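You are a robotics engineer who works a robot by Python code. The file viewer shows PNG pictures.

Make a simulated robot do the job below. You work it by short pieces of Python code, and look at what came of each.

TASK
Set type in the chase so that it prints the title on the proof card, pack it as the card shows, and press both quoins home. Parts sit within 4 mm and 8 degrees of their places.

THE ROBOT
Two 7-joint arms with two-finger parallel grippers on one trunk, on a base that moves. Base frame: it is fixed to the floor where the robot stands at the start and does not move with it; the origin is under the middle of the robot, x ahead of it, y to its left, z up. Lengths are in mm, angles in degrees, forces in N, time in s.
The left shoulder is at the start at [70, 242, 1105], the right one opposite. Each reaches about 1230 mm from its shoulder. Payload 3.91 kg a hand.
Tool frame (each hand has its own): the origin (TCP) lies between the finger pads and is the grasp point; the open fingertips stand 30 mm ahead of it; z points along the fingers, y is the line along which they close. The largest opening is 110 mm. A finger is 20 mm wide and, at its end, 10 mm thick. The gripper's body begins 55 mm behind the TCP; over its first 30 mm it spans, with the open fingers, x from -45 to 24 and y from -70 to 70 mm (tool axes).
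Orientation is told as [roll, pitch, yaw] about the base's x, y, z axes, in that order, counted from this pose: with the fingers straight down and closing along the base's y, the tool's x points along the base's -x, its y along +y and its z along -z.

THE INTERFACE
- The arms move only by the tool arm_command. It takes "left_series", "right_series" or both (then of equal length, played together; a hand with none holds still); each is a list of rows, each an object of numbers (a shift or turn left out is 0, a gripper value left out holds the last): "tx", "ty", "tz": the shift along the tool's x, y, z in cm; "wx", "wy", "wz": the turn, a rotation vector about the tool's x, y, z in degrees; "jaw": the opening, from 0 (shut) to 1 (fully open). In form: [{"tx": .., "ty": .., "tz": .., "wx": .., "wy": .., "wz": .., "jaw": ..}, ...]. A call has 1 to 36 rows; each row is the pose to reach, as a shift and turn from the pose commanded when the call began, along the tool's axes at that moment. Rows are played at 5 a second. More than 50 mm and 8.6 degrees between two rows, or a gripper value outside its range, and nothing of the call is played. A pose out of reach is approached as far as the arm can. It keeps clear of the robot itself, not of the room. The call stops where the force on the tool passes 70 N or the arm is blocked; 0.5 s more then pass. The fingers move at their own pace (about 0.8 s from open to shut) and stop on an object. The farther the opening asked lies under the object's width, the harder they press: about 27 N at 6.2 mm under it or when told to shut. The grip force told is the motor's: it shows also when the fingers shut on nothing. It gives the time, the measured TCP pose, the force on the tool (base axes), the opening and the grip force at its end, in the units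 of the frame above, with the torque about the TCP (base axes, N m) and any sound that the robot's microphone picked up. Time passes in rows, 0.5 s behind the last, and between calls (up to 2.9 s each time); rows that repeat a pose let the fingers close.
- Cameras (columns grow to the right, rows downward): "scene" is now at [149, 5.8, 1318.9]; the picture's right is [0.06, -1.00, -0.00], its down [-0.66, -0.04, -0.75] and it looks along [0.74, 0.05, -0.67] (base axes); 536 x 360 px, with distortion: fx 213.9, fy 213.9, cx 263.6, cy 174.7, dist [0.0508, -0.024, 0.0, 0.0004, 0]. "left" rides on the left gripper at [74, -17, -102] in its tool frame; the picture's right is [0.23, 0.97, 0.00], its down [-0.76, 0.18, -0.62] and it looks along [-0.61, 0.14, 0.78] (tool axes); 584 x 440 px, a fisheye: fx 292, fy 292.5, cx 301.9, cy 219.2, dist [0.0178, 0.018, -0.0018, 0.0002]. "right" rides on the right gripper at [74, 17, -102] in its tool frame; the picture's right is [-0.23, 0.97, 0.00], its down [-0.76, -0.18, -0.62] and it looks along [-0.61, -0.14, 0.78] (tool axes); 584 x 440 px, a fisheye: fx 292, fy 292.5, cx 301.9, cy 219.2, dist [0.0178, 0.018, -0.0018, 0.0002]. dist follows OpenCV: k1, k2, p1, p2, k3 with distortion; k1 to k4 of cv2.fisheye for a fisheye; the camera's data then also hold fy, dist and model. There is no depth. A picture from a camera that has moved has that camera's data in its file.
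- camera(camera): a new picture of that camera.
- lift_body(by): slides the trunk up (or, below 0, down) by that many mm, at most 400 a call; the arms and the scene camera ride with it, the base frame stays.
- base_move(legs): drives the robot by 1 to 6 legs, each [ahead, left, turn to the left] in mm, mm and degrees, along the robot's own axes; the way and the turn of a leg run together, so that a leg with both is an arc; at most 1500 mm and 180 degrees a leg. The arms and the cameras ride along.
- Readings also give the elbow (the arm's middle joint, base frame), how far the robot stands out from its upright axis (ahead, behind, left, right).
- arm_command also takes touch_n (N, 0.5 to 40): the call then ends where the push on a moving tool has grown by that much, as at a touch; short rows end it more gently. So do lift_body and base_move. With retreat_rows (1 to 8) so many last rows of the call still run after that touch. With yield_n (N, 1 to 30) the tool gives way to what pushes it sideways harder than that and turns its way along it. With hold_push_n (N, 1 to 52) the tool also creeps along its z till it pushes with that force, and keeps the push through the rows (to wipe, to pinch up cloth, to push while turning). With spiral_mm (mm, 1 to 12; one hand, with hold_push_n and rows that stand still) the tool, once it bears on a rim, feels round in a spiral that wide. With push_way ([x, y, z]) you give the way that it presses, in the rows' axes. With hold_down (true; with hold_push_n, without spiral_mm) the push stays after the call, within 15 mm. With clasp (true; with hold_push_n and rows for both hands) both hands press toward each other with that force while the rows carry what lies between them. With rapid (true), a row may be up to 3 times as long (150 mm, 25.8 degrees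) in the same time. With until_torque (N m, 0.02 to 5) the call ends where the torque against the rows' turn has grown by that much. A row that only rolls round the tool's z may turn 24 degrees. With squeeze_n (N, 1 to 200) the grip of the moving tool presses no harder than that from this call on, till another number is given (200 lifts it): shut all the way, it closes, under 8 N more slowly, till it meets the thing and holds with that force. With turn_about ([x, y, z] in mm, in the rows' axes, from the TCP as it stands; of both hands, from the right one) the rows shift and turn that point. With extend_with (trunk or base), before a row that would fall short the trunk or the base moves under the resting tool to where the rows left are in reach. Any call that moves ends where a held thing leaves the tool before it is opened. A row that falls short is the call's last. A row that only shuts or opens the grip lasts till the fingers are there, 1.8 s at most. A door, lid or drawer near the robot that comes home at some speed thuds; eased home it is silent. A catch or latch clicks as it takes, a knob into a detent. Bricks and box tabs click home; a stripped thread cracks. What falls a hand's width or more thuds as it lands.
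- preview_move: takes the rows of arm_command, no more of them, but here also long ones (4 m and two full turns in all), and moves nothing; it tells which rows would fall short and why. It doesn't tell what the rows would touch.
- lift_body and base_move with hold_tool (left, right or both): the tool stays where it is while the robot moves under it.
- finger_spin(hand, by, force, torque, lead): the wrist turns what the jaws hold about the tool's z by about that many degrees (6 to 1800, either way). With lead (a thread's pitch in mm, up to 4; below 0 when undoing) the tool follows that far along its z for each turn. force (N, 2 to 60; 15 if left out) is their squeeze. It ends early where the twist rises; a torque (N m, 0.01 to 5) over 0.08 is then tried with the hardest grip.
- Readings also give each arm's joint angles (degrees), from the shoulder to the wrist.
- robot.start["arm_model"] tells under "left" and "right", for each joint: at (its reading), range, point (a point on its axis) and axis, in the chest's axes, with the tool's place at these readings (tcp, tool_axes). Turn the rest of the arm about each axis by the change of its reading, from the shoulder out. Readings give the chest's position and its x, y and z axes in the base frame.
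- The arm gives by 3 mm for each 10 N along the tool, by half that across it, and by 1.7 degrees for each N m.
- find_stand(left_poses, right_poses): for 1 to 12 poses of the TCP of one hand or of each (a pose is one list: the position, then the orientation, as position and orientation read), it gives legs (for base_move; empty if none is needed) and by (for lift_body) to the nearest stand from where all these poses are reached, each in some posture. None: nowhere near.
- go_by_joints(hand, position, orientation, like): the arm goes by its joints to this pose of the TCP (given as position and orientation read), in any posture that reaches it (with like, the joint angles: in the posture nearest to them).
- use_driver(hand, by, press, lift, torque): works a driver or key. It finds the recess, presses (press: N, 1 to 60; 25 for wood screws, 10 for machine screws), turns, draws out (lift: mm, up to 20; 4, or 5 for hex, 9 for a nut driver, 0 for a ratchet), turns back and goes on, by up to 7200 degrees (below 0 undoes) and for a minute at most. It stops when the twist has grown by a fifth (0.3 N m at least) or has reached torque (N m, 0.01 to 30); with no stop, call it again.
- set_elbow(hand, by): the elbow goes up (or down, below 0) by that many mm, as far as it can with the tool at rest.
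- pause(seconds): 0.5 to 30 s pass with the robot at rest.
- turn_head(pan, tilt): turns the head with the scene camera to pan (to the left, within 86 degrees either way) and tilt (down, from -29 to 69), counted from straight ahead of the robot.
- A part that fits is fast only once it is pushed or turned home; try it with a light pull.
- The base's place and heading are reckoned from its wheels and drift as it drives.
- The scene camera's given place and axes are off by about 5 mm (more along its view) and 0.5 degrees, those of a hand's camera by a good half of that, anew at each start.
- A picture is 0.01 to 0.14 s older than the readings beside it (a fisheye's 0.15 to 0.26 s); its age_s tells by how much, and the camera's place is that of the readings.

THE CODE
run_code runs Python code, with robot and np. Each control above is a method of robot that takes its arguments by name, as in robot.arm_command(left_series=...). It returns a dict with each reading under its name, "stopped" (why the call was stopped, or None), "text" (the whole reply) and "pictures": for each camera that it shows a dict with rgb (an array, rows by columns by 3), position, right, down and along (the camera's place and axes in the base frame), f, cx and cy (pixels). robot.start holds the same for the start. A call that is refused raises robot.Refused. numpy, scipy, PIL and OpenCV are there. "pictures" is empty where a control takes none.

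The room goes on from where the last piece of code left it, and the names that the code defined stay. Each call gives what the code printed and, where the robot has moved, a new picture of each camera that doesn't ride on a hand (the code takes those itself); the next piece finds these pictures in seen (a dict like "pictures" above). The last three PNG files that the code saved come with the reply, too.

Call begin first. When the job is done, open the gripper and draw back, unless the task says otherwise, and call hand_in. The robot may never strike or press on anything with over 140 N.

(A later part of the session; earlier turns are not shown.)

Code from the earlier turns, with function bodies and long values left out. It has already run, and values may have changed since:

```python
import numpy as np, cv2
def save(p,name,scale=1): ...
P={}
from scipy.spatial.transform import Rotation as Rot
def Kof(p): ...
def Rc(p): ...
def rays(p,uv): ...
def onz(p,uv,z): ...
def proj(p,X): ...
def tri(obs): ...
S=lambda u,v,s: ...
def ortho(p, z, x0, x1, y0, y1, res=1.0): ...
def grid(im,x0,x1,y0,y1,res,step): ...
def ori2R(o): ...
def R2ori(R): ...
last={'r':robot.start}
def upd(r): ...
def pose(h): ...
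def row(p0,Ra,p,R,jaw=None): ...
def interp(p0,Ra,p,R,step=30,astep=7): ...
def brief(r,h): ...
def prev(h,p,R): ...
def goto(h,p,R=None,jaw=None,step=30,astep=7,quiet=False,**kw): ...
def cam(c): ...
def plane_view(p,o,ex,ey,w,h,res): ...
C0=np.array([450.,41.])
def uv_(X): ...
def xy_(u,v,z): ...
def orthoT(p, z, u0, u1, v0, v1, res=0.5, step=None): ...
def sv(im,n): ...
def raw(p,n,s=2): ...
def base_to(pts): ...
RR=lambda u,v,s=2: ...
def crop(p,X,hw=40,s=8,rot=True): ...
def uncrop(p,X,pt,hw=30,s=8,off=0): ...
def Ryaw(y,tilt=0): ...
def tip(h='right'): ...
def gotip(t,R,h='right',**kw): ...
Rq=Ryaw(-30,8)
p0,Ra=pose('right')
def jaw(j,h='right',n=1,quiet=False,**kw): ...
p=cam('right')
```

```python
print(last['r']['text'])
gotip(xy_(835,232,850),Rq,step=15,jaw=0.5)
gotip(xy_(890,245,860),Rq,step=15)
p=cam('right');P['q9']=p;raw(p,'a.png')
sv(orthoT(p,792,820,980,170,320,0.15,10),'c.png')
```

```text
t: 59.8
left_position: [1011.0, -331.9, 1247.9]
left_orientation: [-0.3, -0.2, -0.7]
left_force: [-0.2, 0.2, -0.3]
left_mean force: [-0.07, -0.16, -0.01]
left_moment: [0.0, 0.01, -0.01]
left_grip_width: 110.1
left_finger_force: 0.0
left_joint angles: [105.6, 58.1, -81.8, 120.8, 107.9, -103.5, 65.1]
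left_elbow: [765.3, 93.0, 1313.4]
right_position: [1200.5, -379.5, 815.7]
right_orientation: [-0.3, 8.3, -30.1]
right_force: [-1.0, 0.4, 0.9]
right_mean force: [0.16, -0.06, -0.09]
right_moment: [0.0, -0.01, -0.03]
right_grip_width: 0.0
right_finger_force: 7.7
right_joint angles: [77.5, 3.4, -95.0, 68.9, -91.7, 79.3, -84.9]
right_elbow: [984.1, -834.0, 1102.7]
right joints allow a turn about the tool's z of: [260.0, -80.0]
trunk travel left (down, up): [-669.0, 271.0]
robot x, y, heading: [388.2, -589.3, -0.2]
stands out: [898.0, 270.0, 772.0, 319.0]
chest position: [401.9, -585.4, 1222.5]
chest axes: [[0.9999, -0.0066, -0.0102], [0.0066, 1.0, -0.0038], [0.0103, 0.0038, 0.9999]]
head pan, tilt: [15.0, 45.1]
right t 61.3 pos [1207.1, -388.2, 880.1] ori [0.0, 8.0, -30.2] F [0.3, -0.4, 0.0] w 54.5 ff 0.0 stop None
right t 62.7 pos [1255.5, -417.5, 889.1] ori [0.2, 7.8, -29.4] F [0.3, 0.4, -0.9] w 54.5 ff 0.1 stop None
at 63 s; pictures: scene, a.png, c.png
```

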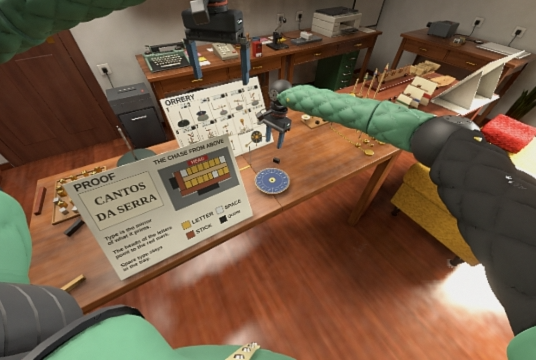

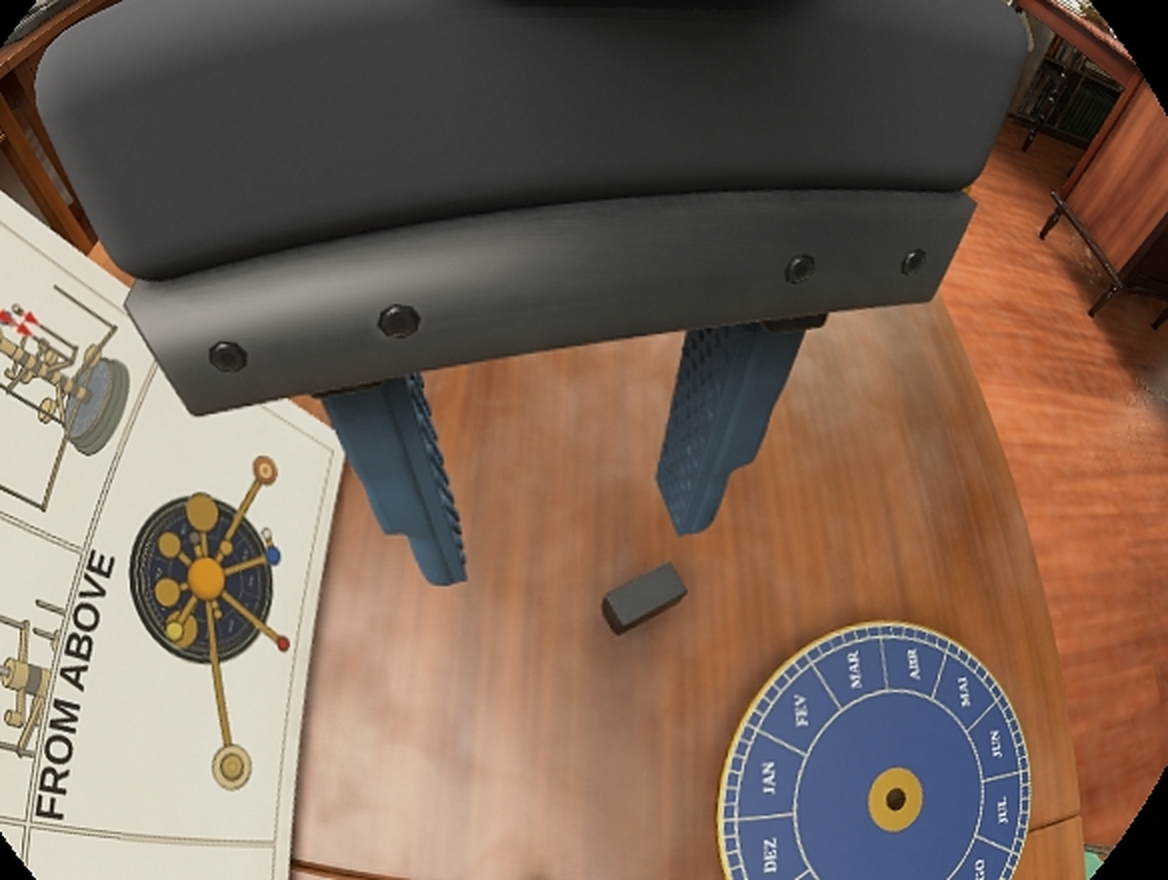

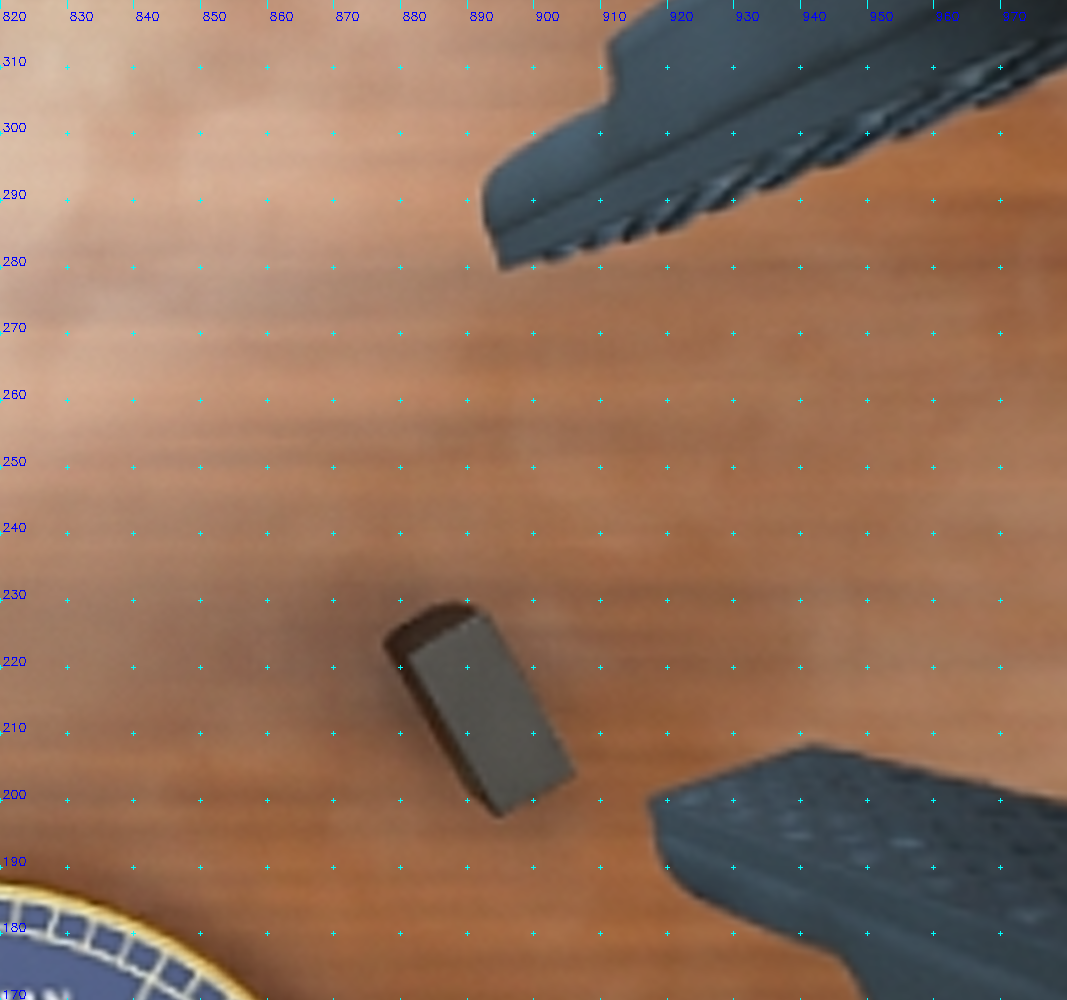

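```python
cmd={h:pose(h) for h in ('left','right')}
LOG=[]
def sync(h): cmd[h]=pose(h)
def play(h,pts,jaw=None,quiet=False,**kw):
    pts=list(pts)
    while pts:
        p0,Ra=cmd[h]; part,pts=pts[:36],pts[36:]
        r=upd(robot.arm_command(**{h+'_series':[row(p0,Ra,a,b,jaw) for a,b in part]},**kw))
        cmd[h]=(np.array(part[-1][0],float),part[-1][1])
        if r['stopped']:
            # commanded pose lies on the line as far as the tool got
            pm,Rm=pose(h); chain=[(p0,Ra)]+part; best=None
            for (a,A),(b,B) in zip(chain[:-1],chain[1:]):
                d=b-a; s=np.clip((pm-a)@d/max(d@d,1e-9),0,1); q=a+s*d; e=np.linalg.norm(q-pm)
                if best is None or e<best[0]: best=(e,q,A@Rot.from_rotvec(s*Rot.from_matrix(A.T@B).as_rotvec()).as_matrix())
            cmd[h]=(best[1],best[2]) if best[0]<5 else (pm,Rm)
            break
    pm,Rm=pose(h); e=uv_(pm)-uv_(cmd[h][0]); ea=Rot.from_matrix(Rm@cmd[h][1].T).as_rotvec(degrees=True)
    LOG.append((h,r['t'],e,ea))
    if not quiet or r['stopped']:
        print(h[0],'t%.0f'%r['t'],'tip',uv_(tip(h)),'yaw%.1f'%r[h+'_orientation'][2],'err',e,ea,'F',r[h+'_force'],'w',r[h+'_grip_width'],'ff',r[h+'_finger_force'],('STOP '+r['stopped'][:90]) if r['stopped'] else '')
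    for l in r['text'].split('\n'):
        if any(k in l for k in ('sound','heard','thud','click','short')): print('  !',l)
    return r
def goto(h,p,R=None,jaw=None,step=30,astep=7,hold=0,**kw):
    p0,Ra=cmd[h]
    if R is None: R=Ra
    pts=interp(p0,Ra,p,R,step,astep); pts+=[pts[-1]]*hold
    return play(h,pts,jaw,**kw)
Rq=Ryaw(-15,0)
gotip(xy_(893,215,815),Rq,step=15,jaw=0.45)
p=cam('right');P['q10']=p;raw(p,'a.png')
sv(orthoT(p,792,850,950,170,260,0.1,10),'c.png')
```

```text
r t64 tip [892.3 216.9 816.1] yaw-15.2 err [-0.8  1.8  1.1] [ 0.  -0.2 -0.2] F [-0.5, -0.5, -0.3] w 49.7 ff 0.1
at 64 s; pictures: scene, a.png, c.png
```

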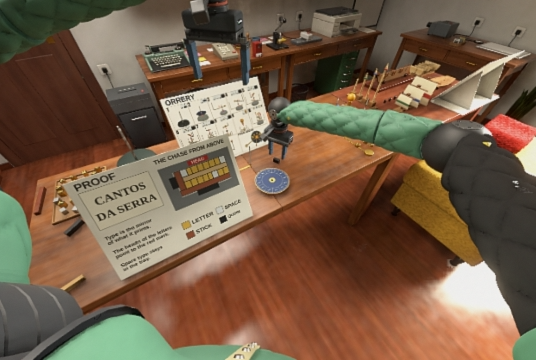

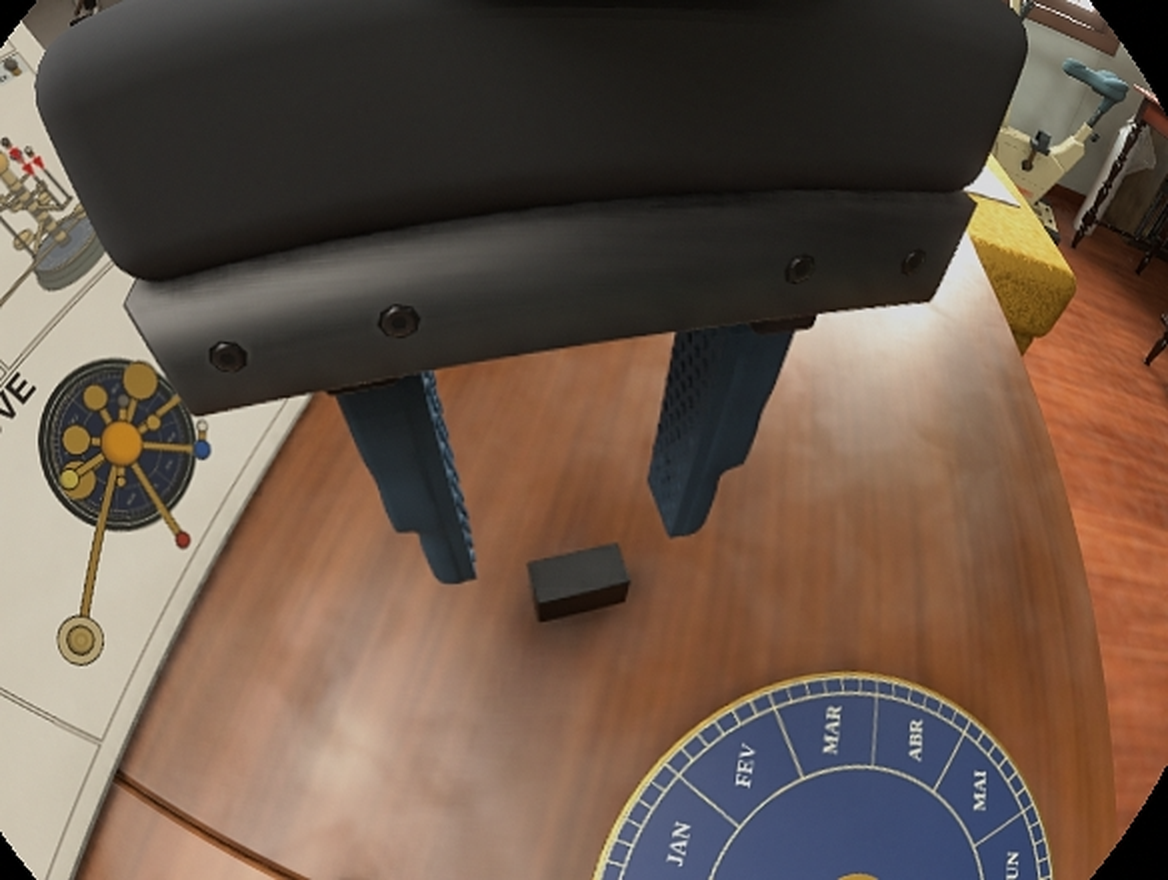

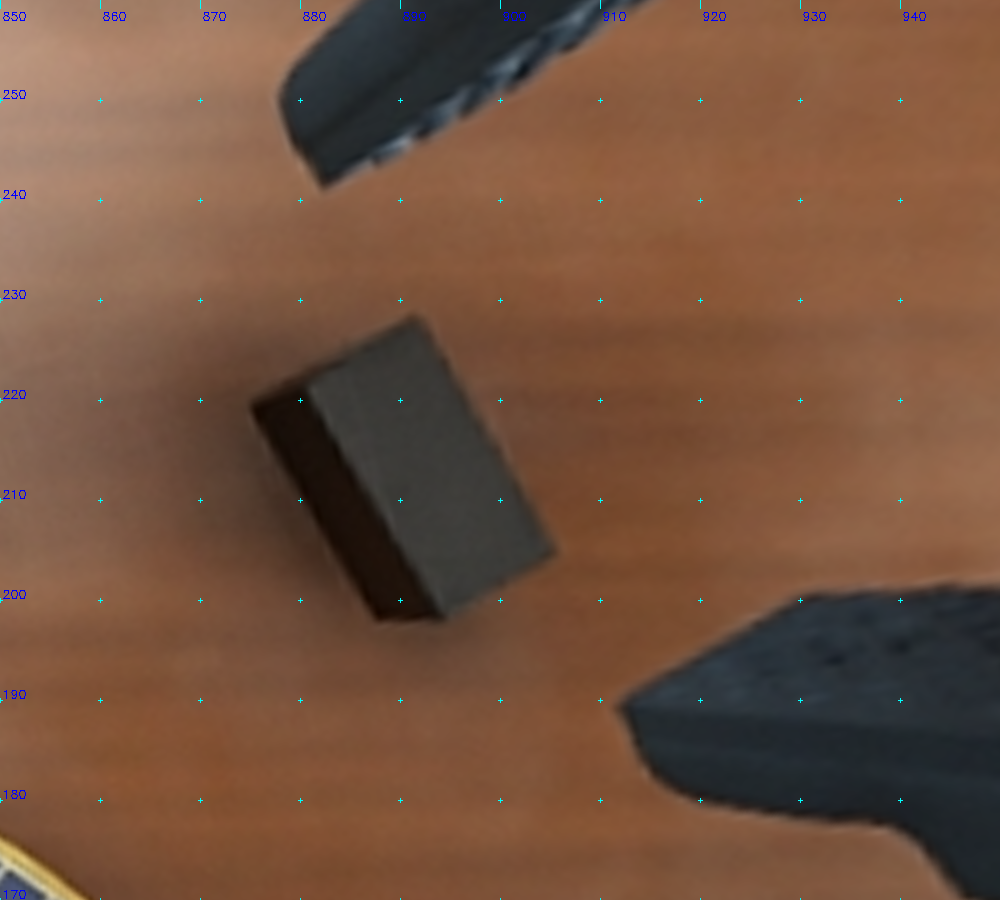

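```python
gotip(xy_(892,213.5,798),Rq,step=4,touch_n=3)
p=cam('right');raw(p,'a.png',1.2)
gotip(xy_(892,213.5,783),Rq,step=3,touch_n=3)
p=cam('right');P['q11']=p;raw(p,'b.png')
```

```text
r t65 tip [891.5 213.9 798.5] yaw-15.2 err [-0.5  0.3  0.5] [ 0.1 -0.1 -0.2] F [0.2, -0.4, 0.0] w 49.7 ff 0.0 
r t67 tip [892.7 214.6 782.9] yaw-15.2 err [ 0.6  1.  -0.1] [ 0.1 -0.1 -0.2] F [0.4, 0.5, 0.7] w 49.7 ff 0.0
at 67 s; pictures: scene, a.png, b.png
```

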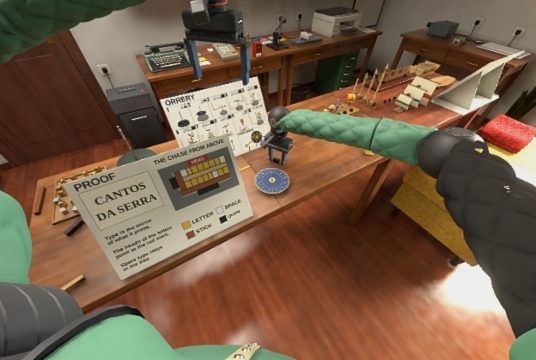

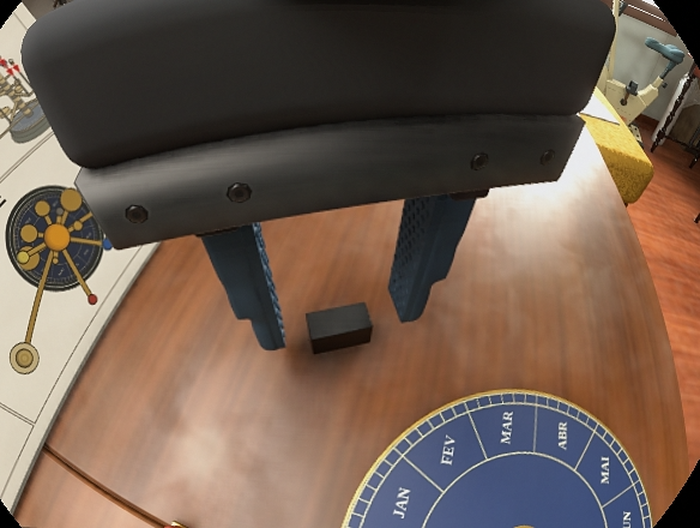

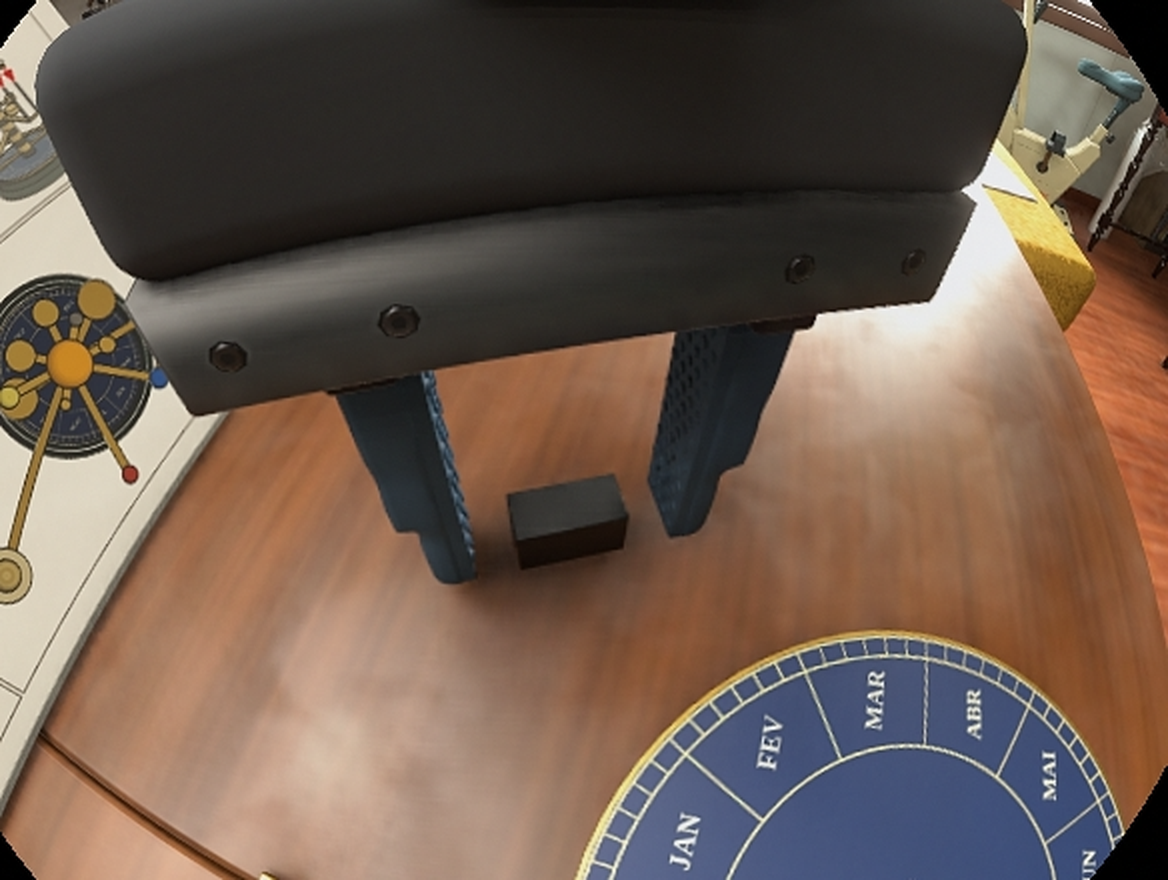

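```python
jaw(0,squeeze_n=20,n=2)
p=cam('right');P['q12']=p
gotip(xy_(892,213.5,830),Rq,step=10)
p=cam('right');P['q13']=p;raw(p,'a.png')
r=gotip(xy_(892,180,1100),Rq,step=30)
print(r['text'])
```

```text
right t 68.5 pos [1232.7, -438.0, 813.6] ori [-0.3, 0.1, -15.3] F [1.2, 0.5, 0.6] w 27.1 ff 16.0 stop None
r t70 tip [891.9 214.6 831.8] yaw-15.3 err [-0.1  1.2  1.8] [-0.3  0.2 -0.3] F [0.3, -0.6, -0.5] w 27.1 ff 16.3 
r t72 tip [ 891.8  181.1 1102.4] yaw-15.3 err [-0.2  1.3  2.4] [-0.3  0.2 -0.3] F [0.4, 0.8, -0.2] w 27.1 ff 16.4 
t: 72.5
left_position: [1010.6, -331.9, 1248.1]
left_orientation: [-0.3, -0.2, -0.7]
left_force: [-0.3, -0.8, 0.5]
left_moment: [-0.02, 0.0, -0.02]
left_grip_width: 110.1
left_finger_force: 0.1
left_joint angles: [105.6, 58.2, -81.8, 120.7, 107.9, -103.5, 65.0]
left_elbow: [767.3, 90.8, 1315.2]
right_position: [1208.8, -461.4, 1132.4]
right_orientation: [-0.3, 0.1, -15.3]
right_force: [0.4, 0.8, -0.2]
right_moment: [0.03, 0.0, 0.02]
right_grip_width: 27.1
right_finger_force: 16.4
right_joint angles: [96.4, 12.5, -87.3, 82.1, -84.7, 94.8, -95.1]
right_elbow: [988.1, -917.8, 1285.9]
right joints allow a turn about the tool's z of: [270.0, -70.0]
trunk travel left (down, up): [-669.0, 271.0]
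robot x, y, heading: [388.2, -589.3, -0.2]
stands out: [875.0, 270.0, 771.0, 398.0]
chest position: [400.8, -586.9, 1223.4]
chest axes: [[0.9999, -0.0066, -0.0098], [0.0065, 1.0, -0.0032], [0.0098, 0.0031, 0.9999]]
head pan, tilt: [15.0, 45.1]
at 72 s; pictures: scene, a.png
```

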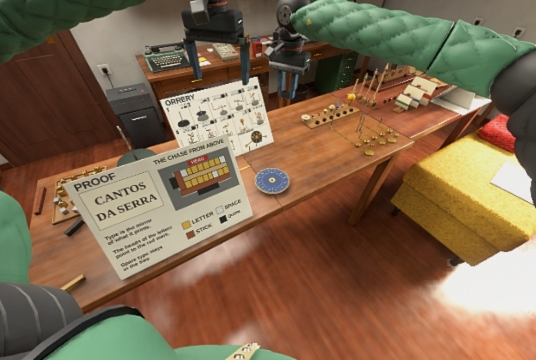

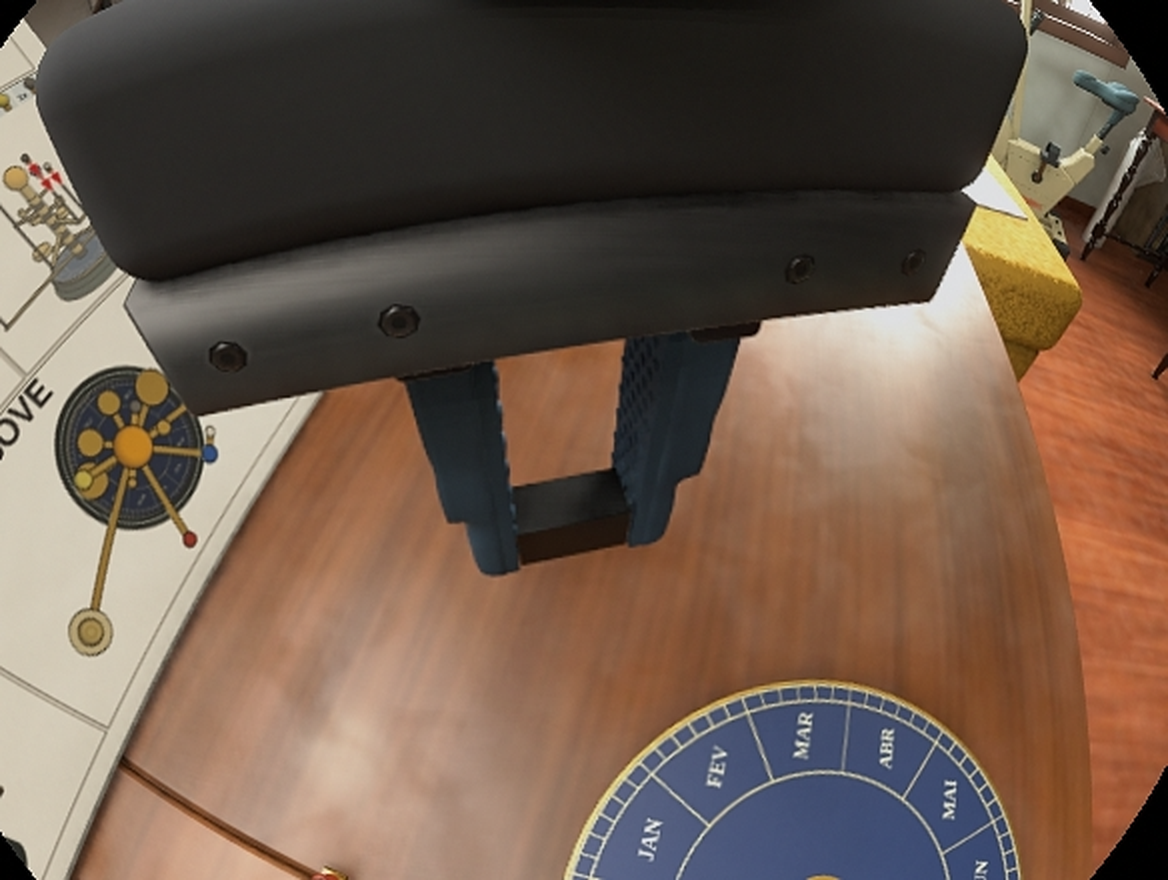

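```python
goto('right',[1000,-800,1250],ori2R([0,0,-60]),step=40)
a=xy_(400,-490,0);b=xy_(-100,-490,0)
base_to([(a[0],a[1],-45),(b[0],b[1],-45)]);sync('left');sync('right')
upd(robot.turn_head(pan=86,tilt=45))
p=cam('scene');P['sc3']=p;save(p,'a.png',2)
sv(orthoT(p,0,-1300,700,-600,1800,2.5,200),'b.png')
print(last['r']['stands out'])
for z in (500,600,700): print(uv_(onz(P['look85'],[(144,208),(205,172),(245,190)],z)))
```

```text
r t75 tip [ 982.8 -205.5 1224.5] yaw-60.2 err [-0.8  0.4  4.5] [-0.1  0.  -0.2] F [-0.3, -0.3, -1.3] w 27.1 ff 16.5 
[[-1.8432820529402507, 0.965671628095223, 0.0], [0.0, 0.0, -44.8], [-500.00227604481967, 0.0, 0.0]] None [17.6, -239.8, -44.0] 81.0
[679.0, 270.0, 769.0, 734.0]
[[-1366.1     2.5   500. ]
 [-1394.5   430.1   500. ]
 [-1047.5   463.5   500. ]]
[[-1237.2   -26.3   600. ]
 [-1262.2   349.5   600. ]
 [ -957.3   378.7   600. ]]
[[-1108.4   -55.1   700. ]
 [-1129.9   268.8   700. ]
 [ -867.1   294.    700. ]]
at 83 s; pictures: scene, a.png, b.png
```

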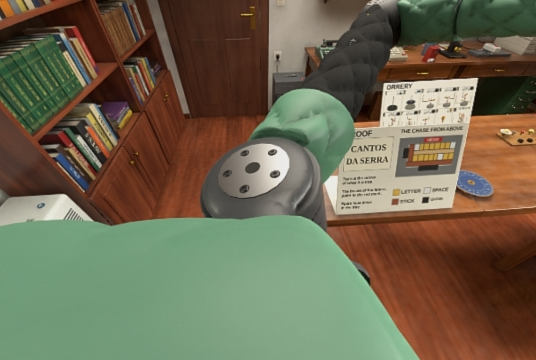

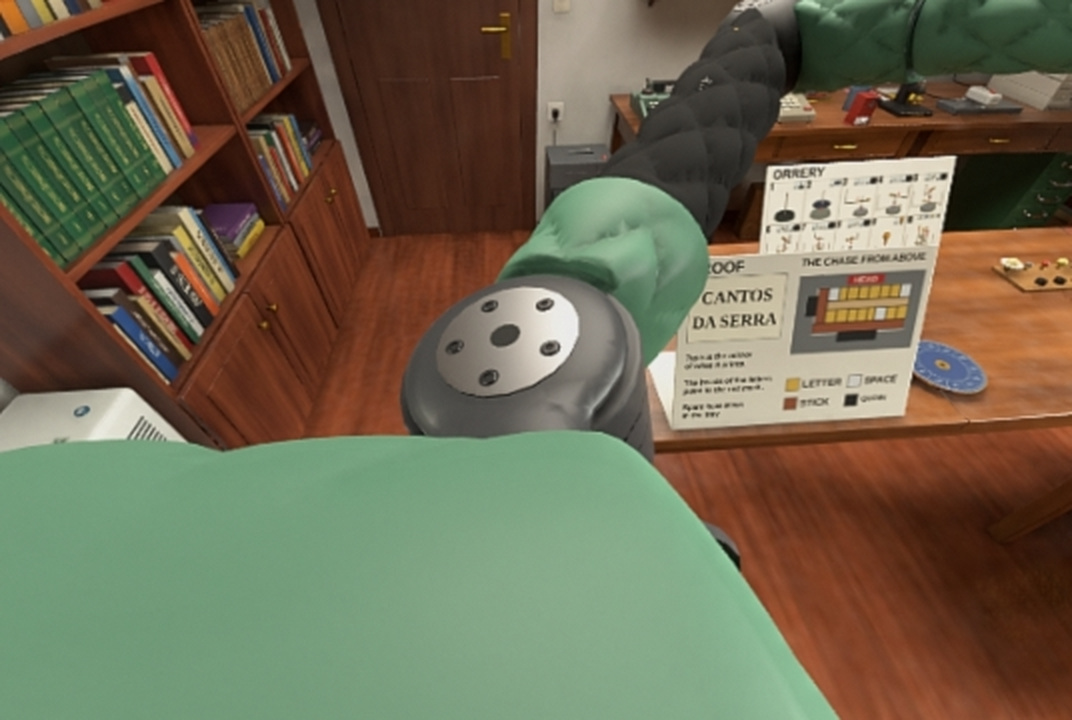

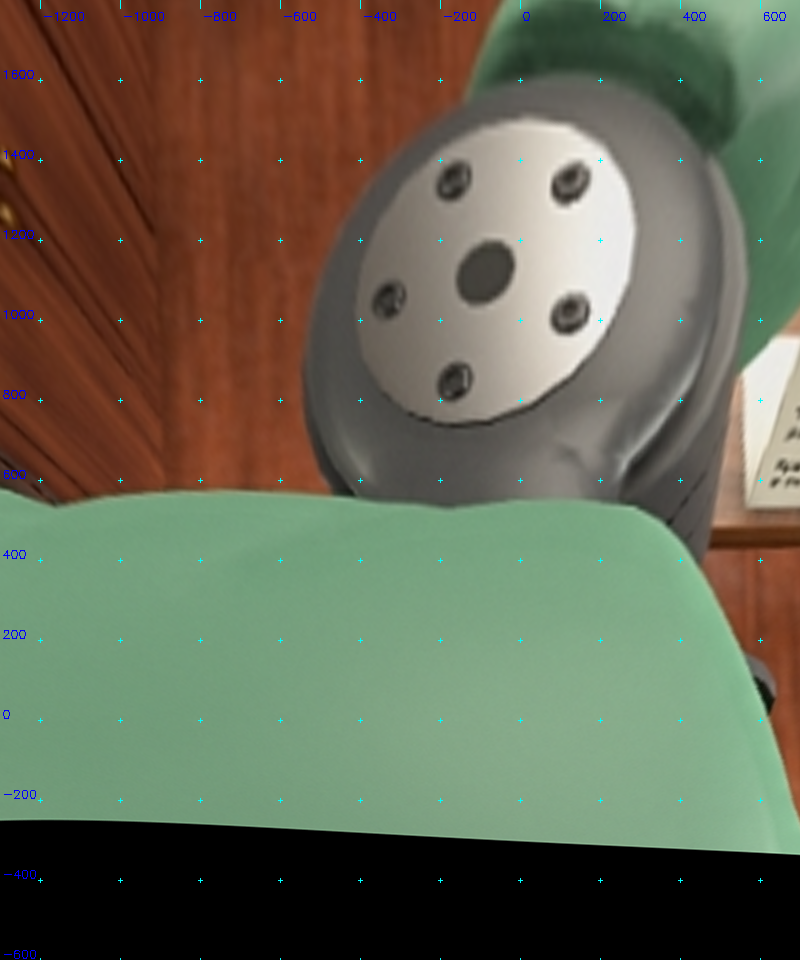

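```python
a=xy_(-460,-480,0);b=xy_(-460,300,0)
base_to([(a[0],a[1],-45),(b[0],b[1],-45)]);sync('left');sync('right')
upd(robot.turn_head(pan=0,tilt=50))
p=cam('scene');P['sc4']=p
sv(orthoT(p,780,-200,900,-200,800,1,100),'a.png')
upd(robot.turn_head(pan=50,tilt=45))
p=cam('scene');P['sc5']=p;save(p,'c.png',2)
sv(orthoT(p,0,-1000,1500,0,2400,2.5,200),'b.png')
```

```text
[[-352.468167213244, 30.462428625056475, 0.0], [0.0, 0.0, -1.0], [5.684341886080802e-14, 780.0035506299187, 0.0]] None [307.4, 579.2, -43.6] 89.6
at 93 s; pictures: scene, a.png, c.png, b.png
```

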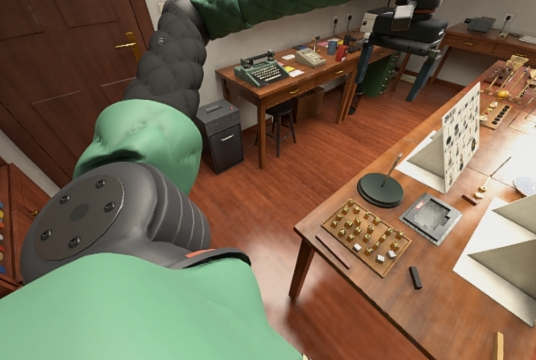

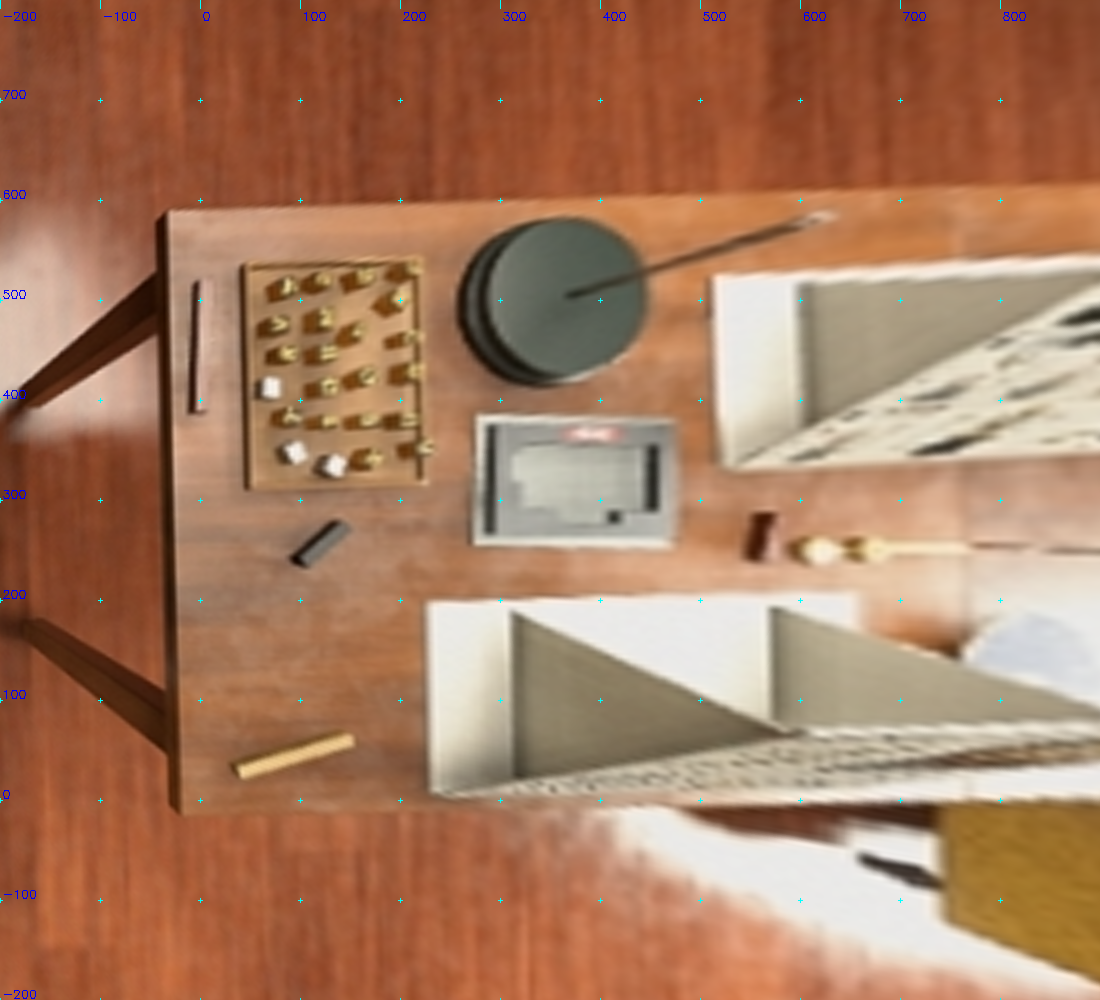

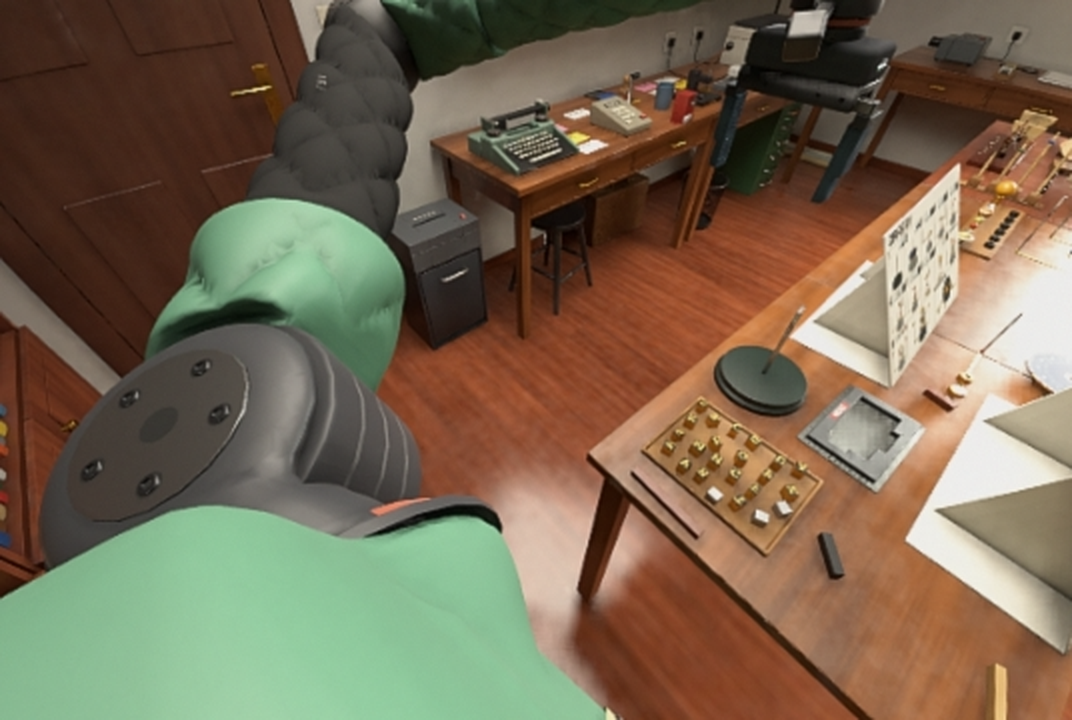

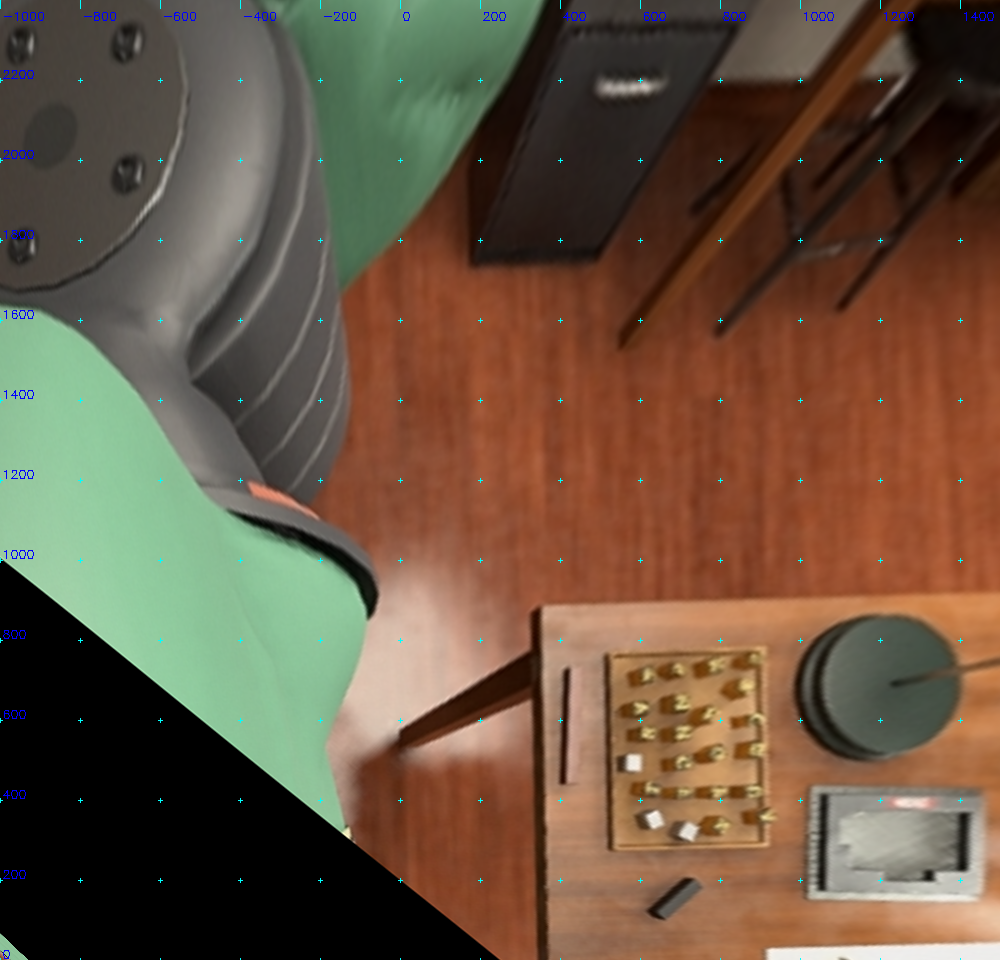

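```python
a=xy_(-460,1030,0);b=xy_(320,1030,0)
base_to([(a[0],a[1],-43.6),(b[0],b[1],-134)]);sync('left');sync('right')
upd(robot.turn_head(pan=0,tilt=42))
p=cam('scene');P['sc6']=p
sv(orthoT(p,780,-200,900,-200,800,1,100),'a.png')
print(last['r']['text'])
print(uv_(pose('right')[0]),uv_(pose('left')[0]))
```

```text
[[39.66202903616943, 750.0230805563481, 0.0], [779.7707115993423, -19.057185708692202, 0.0], [0.0, 0.0, -90.4]] None [1437.6, 558.4, -128.8] 108.9
t: 110.5
left_position: [1254.6, -88.2, 1247.4]
left_orientation: [-0.2, -0.1, -129.1]
left_force: [-0.1, -0.1, 0.4]
left_moment: [-0.01, 0.0, -0.01]
left_grip_width: 110.1
left_finger_force: 0.1
left_joint angles: [105.3, 58.4, -81.8, 120.6, 107.7, -103.3, 64.5]
left_elbow: [1735.4, -158.5, 1311.9]
right_position: [895.3, 210.6, 1252.6]
right_orientation: [-0.2, -0.1, 171.6]
right_force: [0.0, 1.3, -0.8]
right_moment: [0.0, 0.03, 0.0]
right_grip_width: 27.1
right_finger_force: 16.6
right_joint angles: [106.6, 52.9, -82.4, 121.1, -70.8, 102.3, -49.3]
right_elbow: [675.9, 649.1, 1332.1]
trunk travel left (down, up): [-669.0, 271.0]
robot x, y, heading: [1437.7, 558.4, -128.8]
stands out: [679.0, 270.0, 769.0, 734.0]
chest position: [1432.3, 551.5, 1224.6]
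chest axes: [[-0.6263, -0.7795, -0.0085], [0.7795, -0.6263, -0.0004], [-0.0051, -0.0069, 1.0]]
head pan, tilt: [0.0, 42.0]
[ 195.   434.8 1252.6] [ 660.3  477.6 1247.4]
at 111 s; pictures: scene, a.png
```

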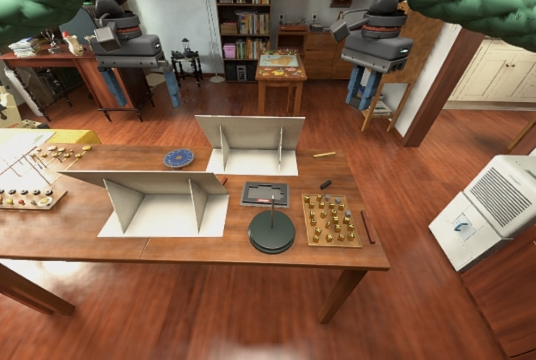

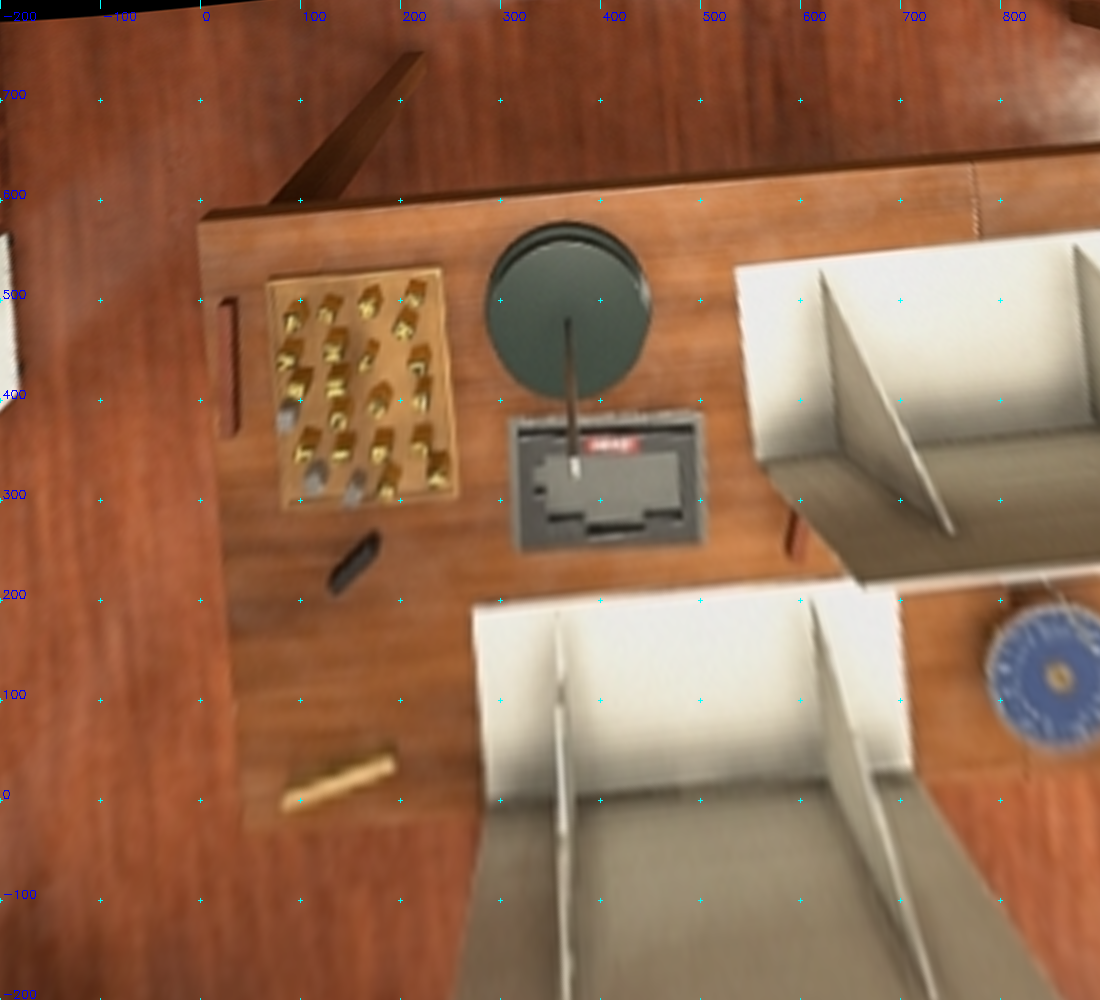

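```python
corner=xy_(-2,580,0)[:2]
TH=-45+4.25
U=np.array([np.cos(np.radians(TH)),np.sin(np.radians(TH))]);V=np.array([-U[1],U[0]])
C0=corner-598*V
goto('left',xy_(850,620,1250),step=40)
st={'yaw':(R2ori(cmd['right'][1])[2]-TH)%360,'tilt':0.}
def RT(y,tilt=0): return Ryaw(y+TH,tilt)
def ctip():
    p,R=cmd['right']; return uv_(p+30*R[:,2])
def mv(u=None,v=None,z=None,yaw=None,tilt=None,step=30,astep=8,hold=0,ease=False,**kw):
    a=ctip(); b=np.array([a[0] if u is None else u,a[1] if v is None else v,a[2] if z is None else z],float)
    y0=st['yaw'];y1=y0 if yaw is None else yaw; t0=st['tilt'];t1=t0 if tilt is None else tilt
    n=max(1,int(np.ceil(np.linalg.norm(b-a)/step)),int(np.ceil(np.hypot(y1-y0,t1-t0)/astep)))
    ss=[k/n for k in range(1,n+1)]
    if ease and n>1: ss=ss[:-1]+[1-0.45/n,1-0.15/n,1]
    pts=[]
    for s in ss:
        R=RT(y0+(y1-y0)*s,t0+(t1-t0)*s); pts.append((xy_(*(a+(b-a)*s))-30*R[:,2],R))
    pts+=[pts[-1]]*hold
    if kw.pop('preview',False):
        p0,Ra=cmd['right']; k=max(1,int(np.ceil(len(pts)/36)))
        return robot.preview_move(right_series=[row(p0,Ra,x,y) for x,y in pts[::-1][::k][::-1]])['text']
    r=play('right',pts,**kw)
    if r['stopped']:
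        y=(R2ori(cmd['right'][1])[2]-TH); st['yaw']=y+360*round(((y0+y1)/2-y)/360)
    else: st['yaw']=y1;st['tilt']=t1
    return r
def jinfo():
    r=last['r'];print('joints',r['right_joint angles'],'elbow',uv_(r['right_elbow']),'chest z',r['chest position'][2])
print(st)
print(mv(90,180,950,180,preview=True))
mv(90,180,950,180);jinfo()
p=cam('right');raw(p,'a.png')
sv(orthoT(p,780,-50,300,-20,400,0.4,50),'b.png')
```

```text
l t113 tip [ 848.9  620.9 1219.9] yaw-129.1 err [-1.   1.  -0.1] [-0.   0.1 -0. ] F [-0.4, -0.1, 0.2] w 110.1 ff 0.1 
{'yaw': np.float64(212.25), 'tilt': 0.0}
every row is in reach
r t118 tip [ 90.3 181.3 950. ] yaw139.1 err [0.4 1.3 0. ] [ 0.1  0.1 -0.1] F [-0.3, 0.5, -0.1] w 27.1 ff 16.5 
joints [88.5, 47.4, -93.2, 89.4, -91.2, 85.5, -45.8] elbow [-232.8  573.  1212.7] chest z 1227.7
at 118 s; pictures: scene, a.png, b.png
```

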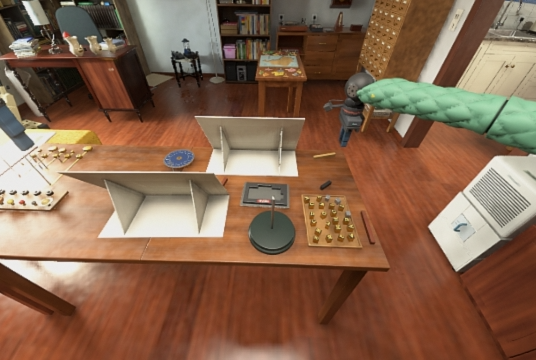

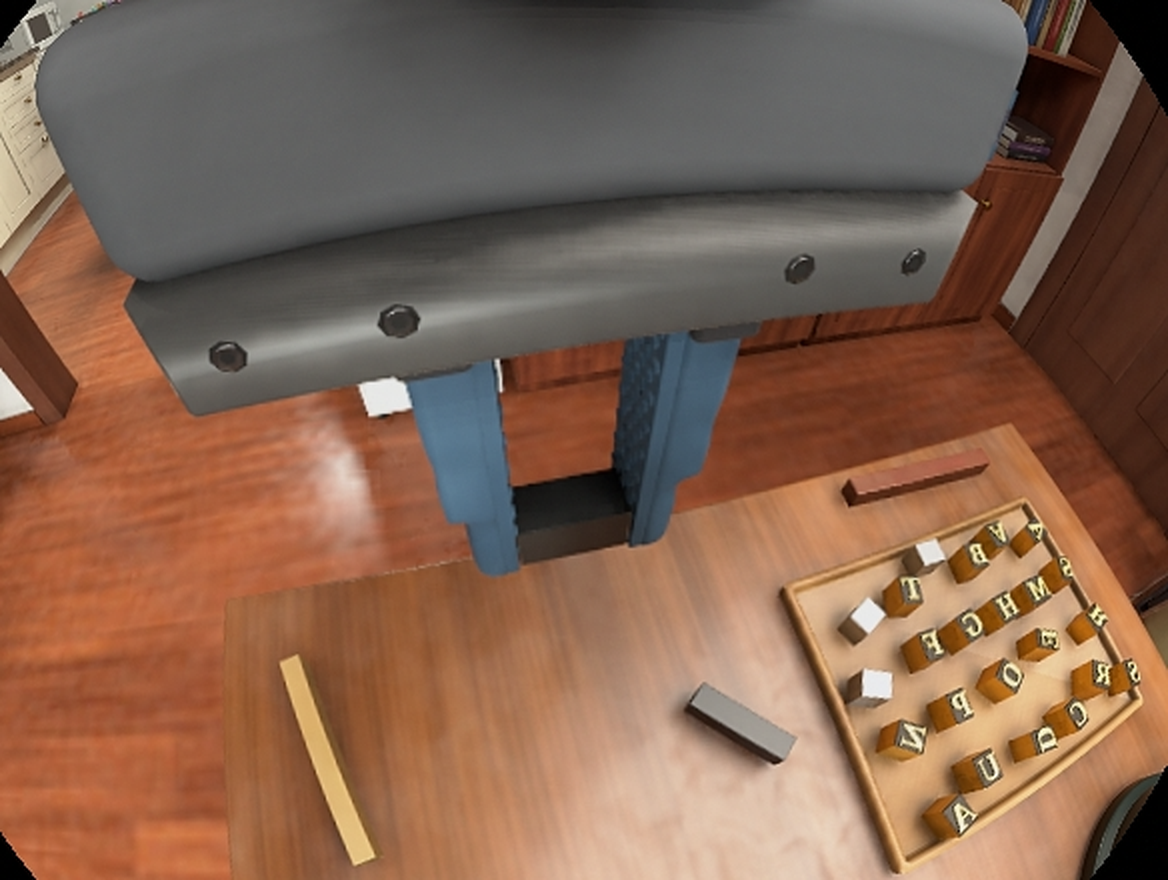

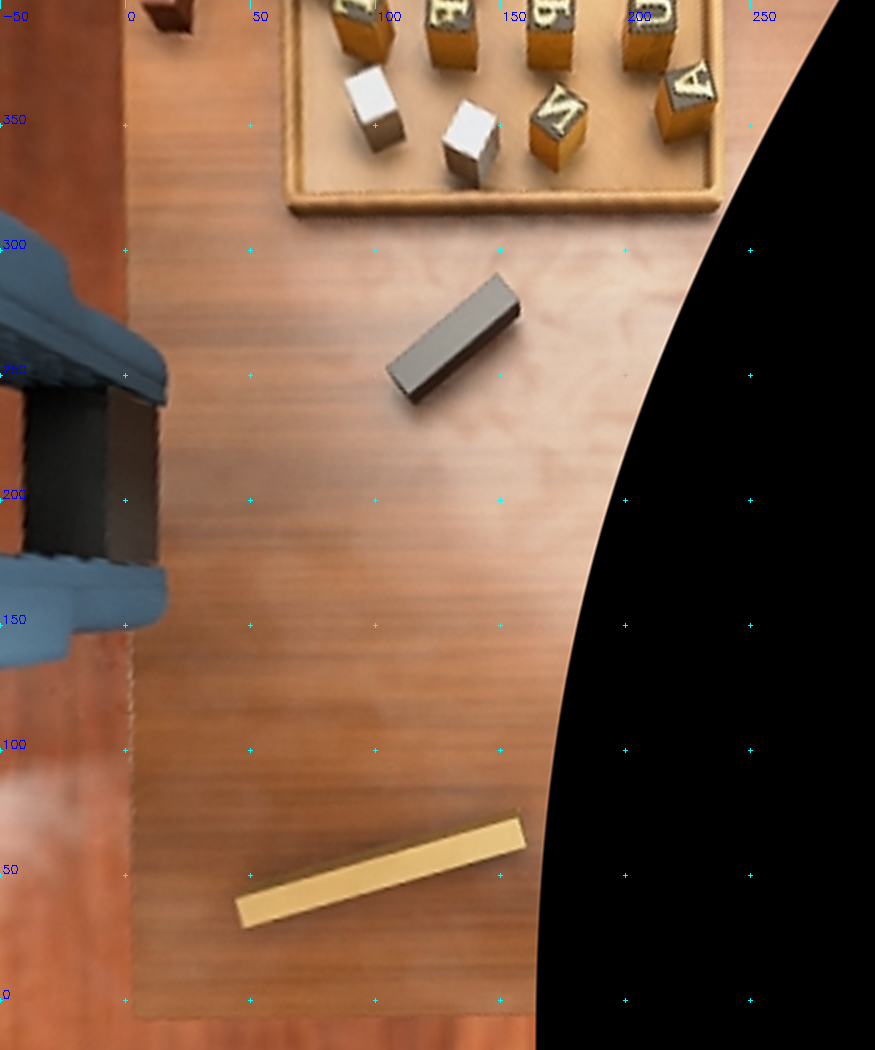

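```python
mv(80,170,795,step=25)
mv(z=778,step=1.5,touch_n=2)
p=cam('right');raw(p,'a.png',1.2)
jaw(0.36,n=2)
mv(z=830,step=12)
p=cam('right');raw(p,'b.png')
```

```text
r t120 tip [ 79.9 171.8 794.2] yaw139.1 err [-0.   1.8 -0.8] [ 0.1  0.1 -0.1] F [0.3, 0.4, -0.5] w 27.1 ff 16.9 
r t122 tip [ 80.2 170.1 785.2] yaw139.1 err [0.3 0.1 0. ] [ 0.1  0.1 -0.1] F [0.6, 1.3, 0.8] w 27.1 ff 16.4 STOP stopped in row 10 (right hand): the force on the tool changed by as much as was asked; the
right t 123.8 pos [640.4, 75.9, 815.1] ori [-0.1, -0.2, 139.1] F [0.1, 0.3, 0.0] w 39.2 ff 0.1 stop None
r t125 tip [ 80.6 170.5 829.1] yaw139.1 err [ 0.7  0.5 -0.9] [ 0.1  0.2 -0.1] F [0.2, 0.2, -0.7] w 39.2 ff 0.2
at 125 s; pictures: scene, a.png, b.png
```

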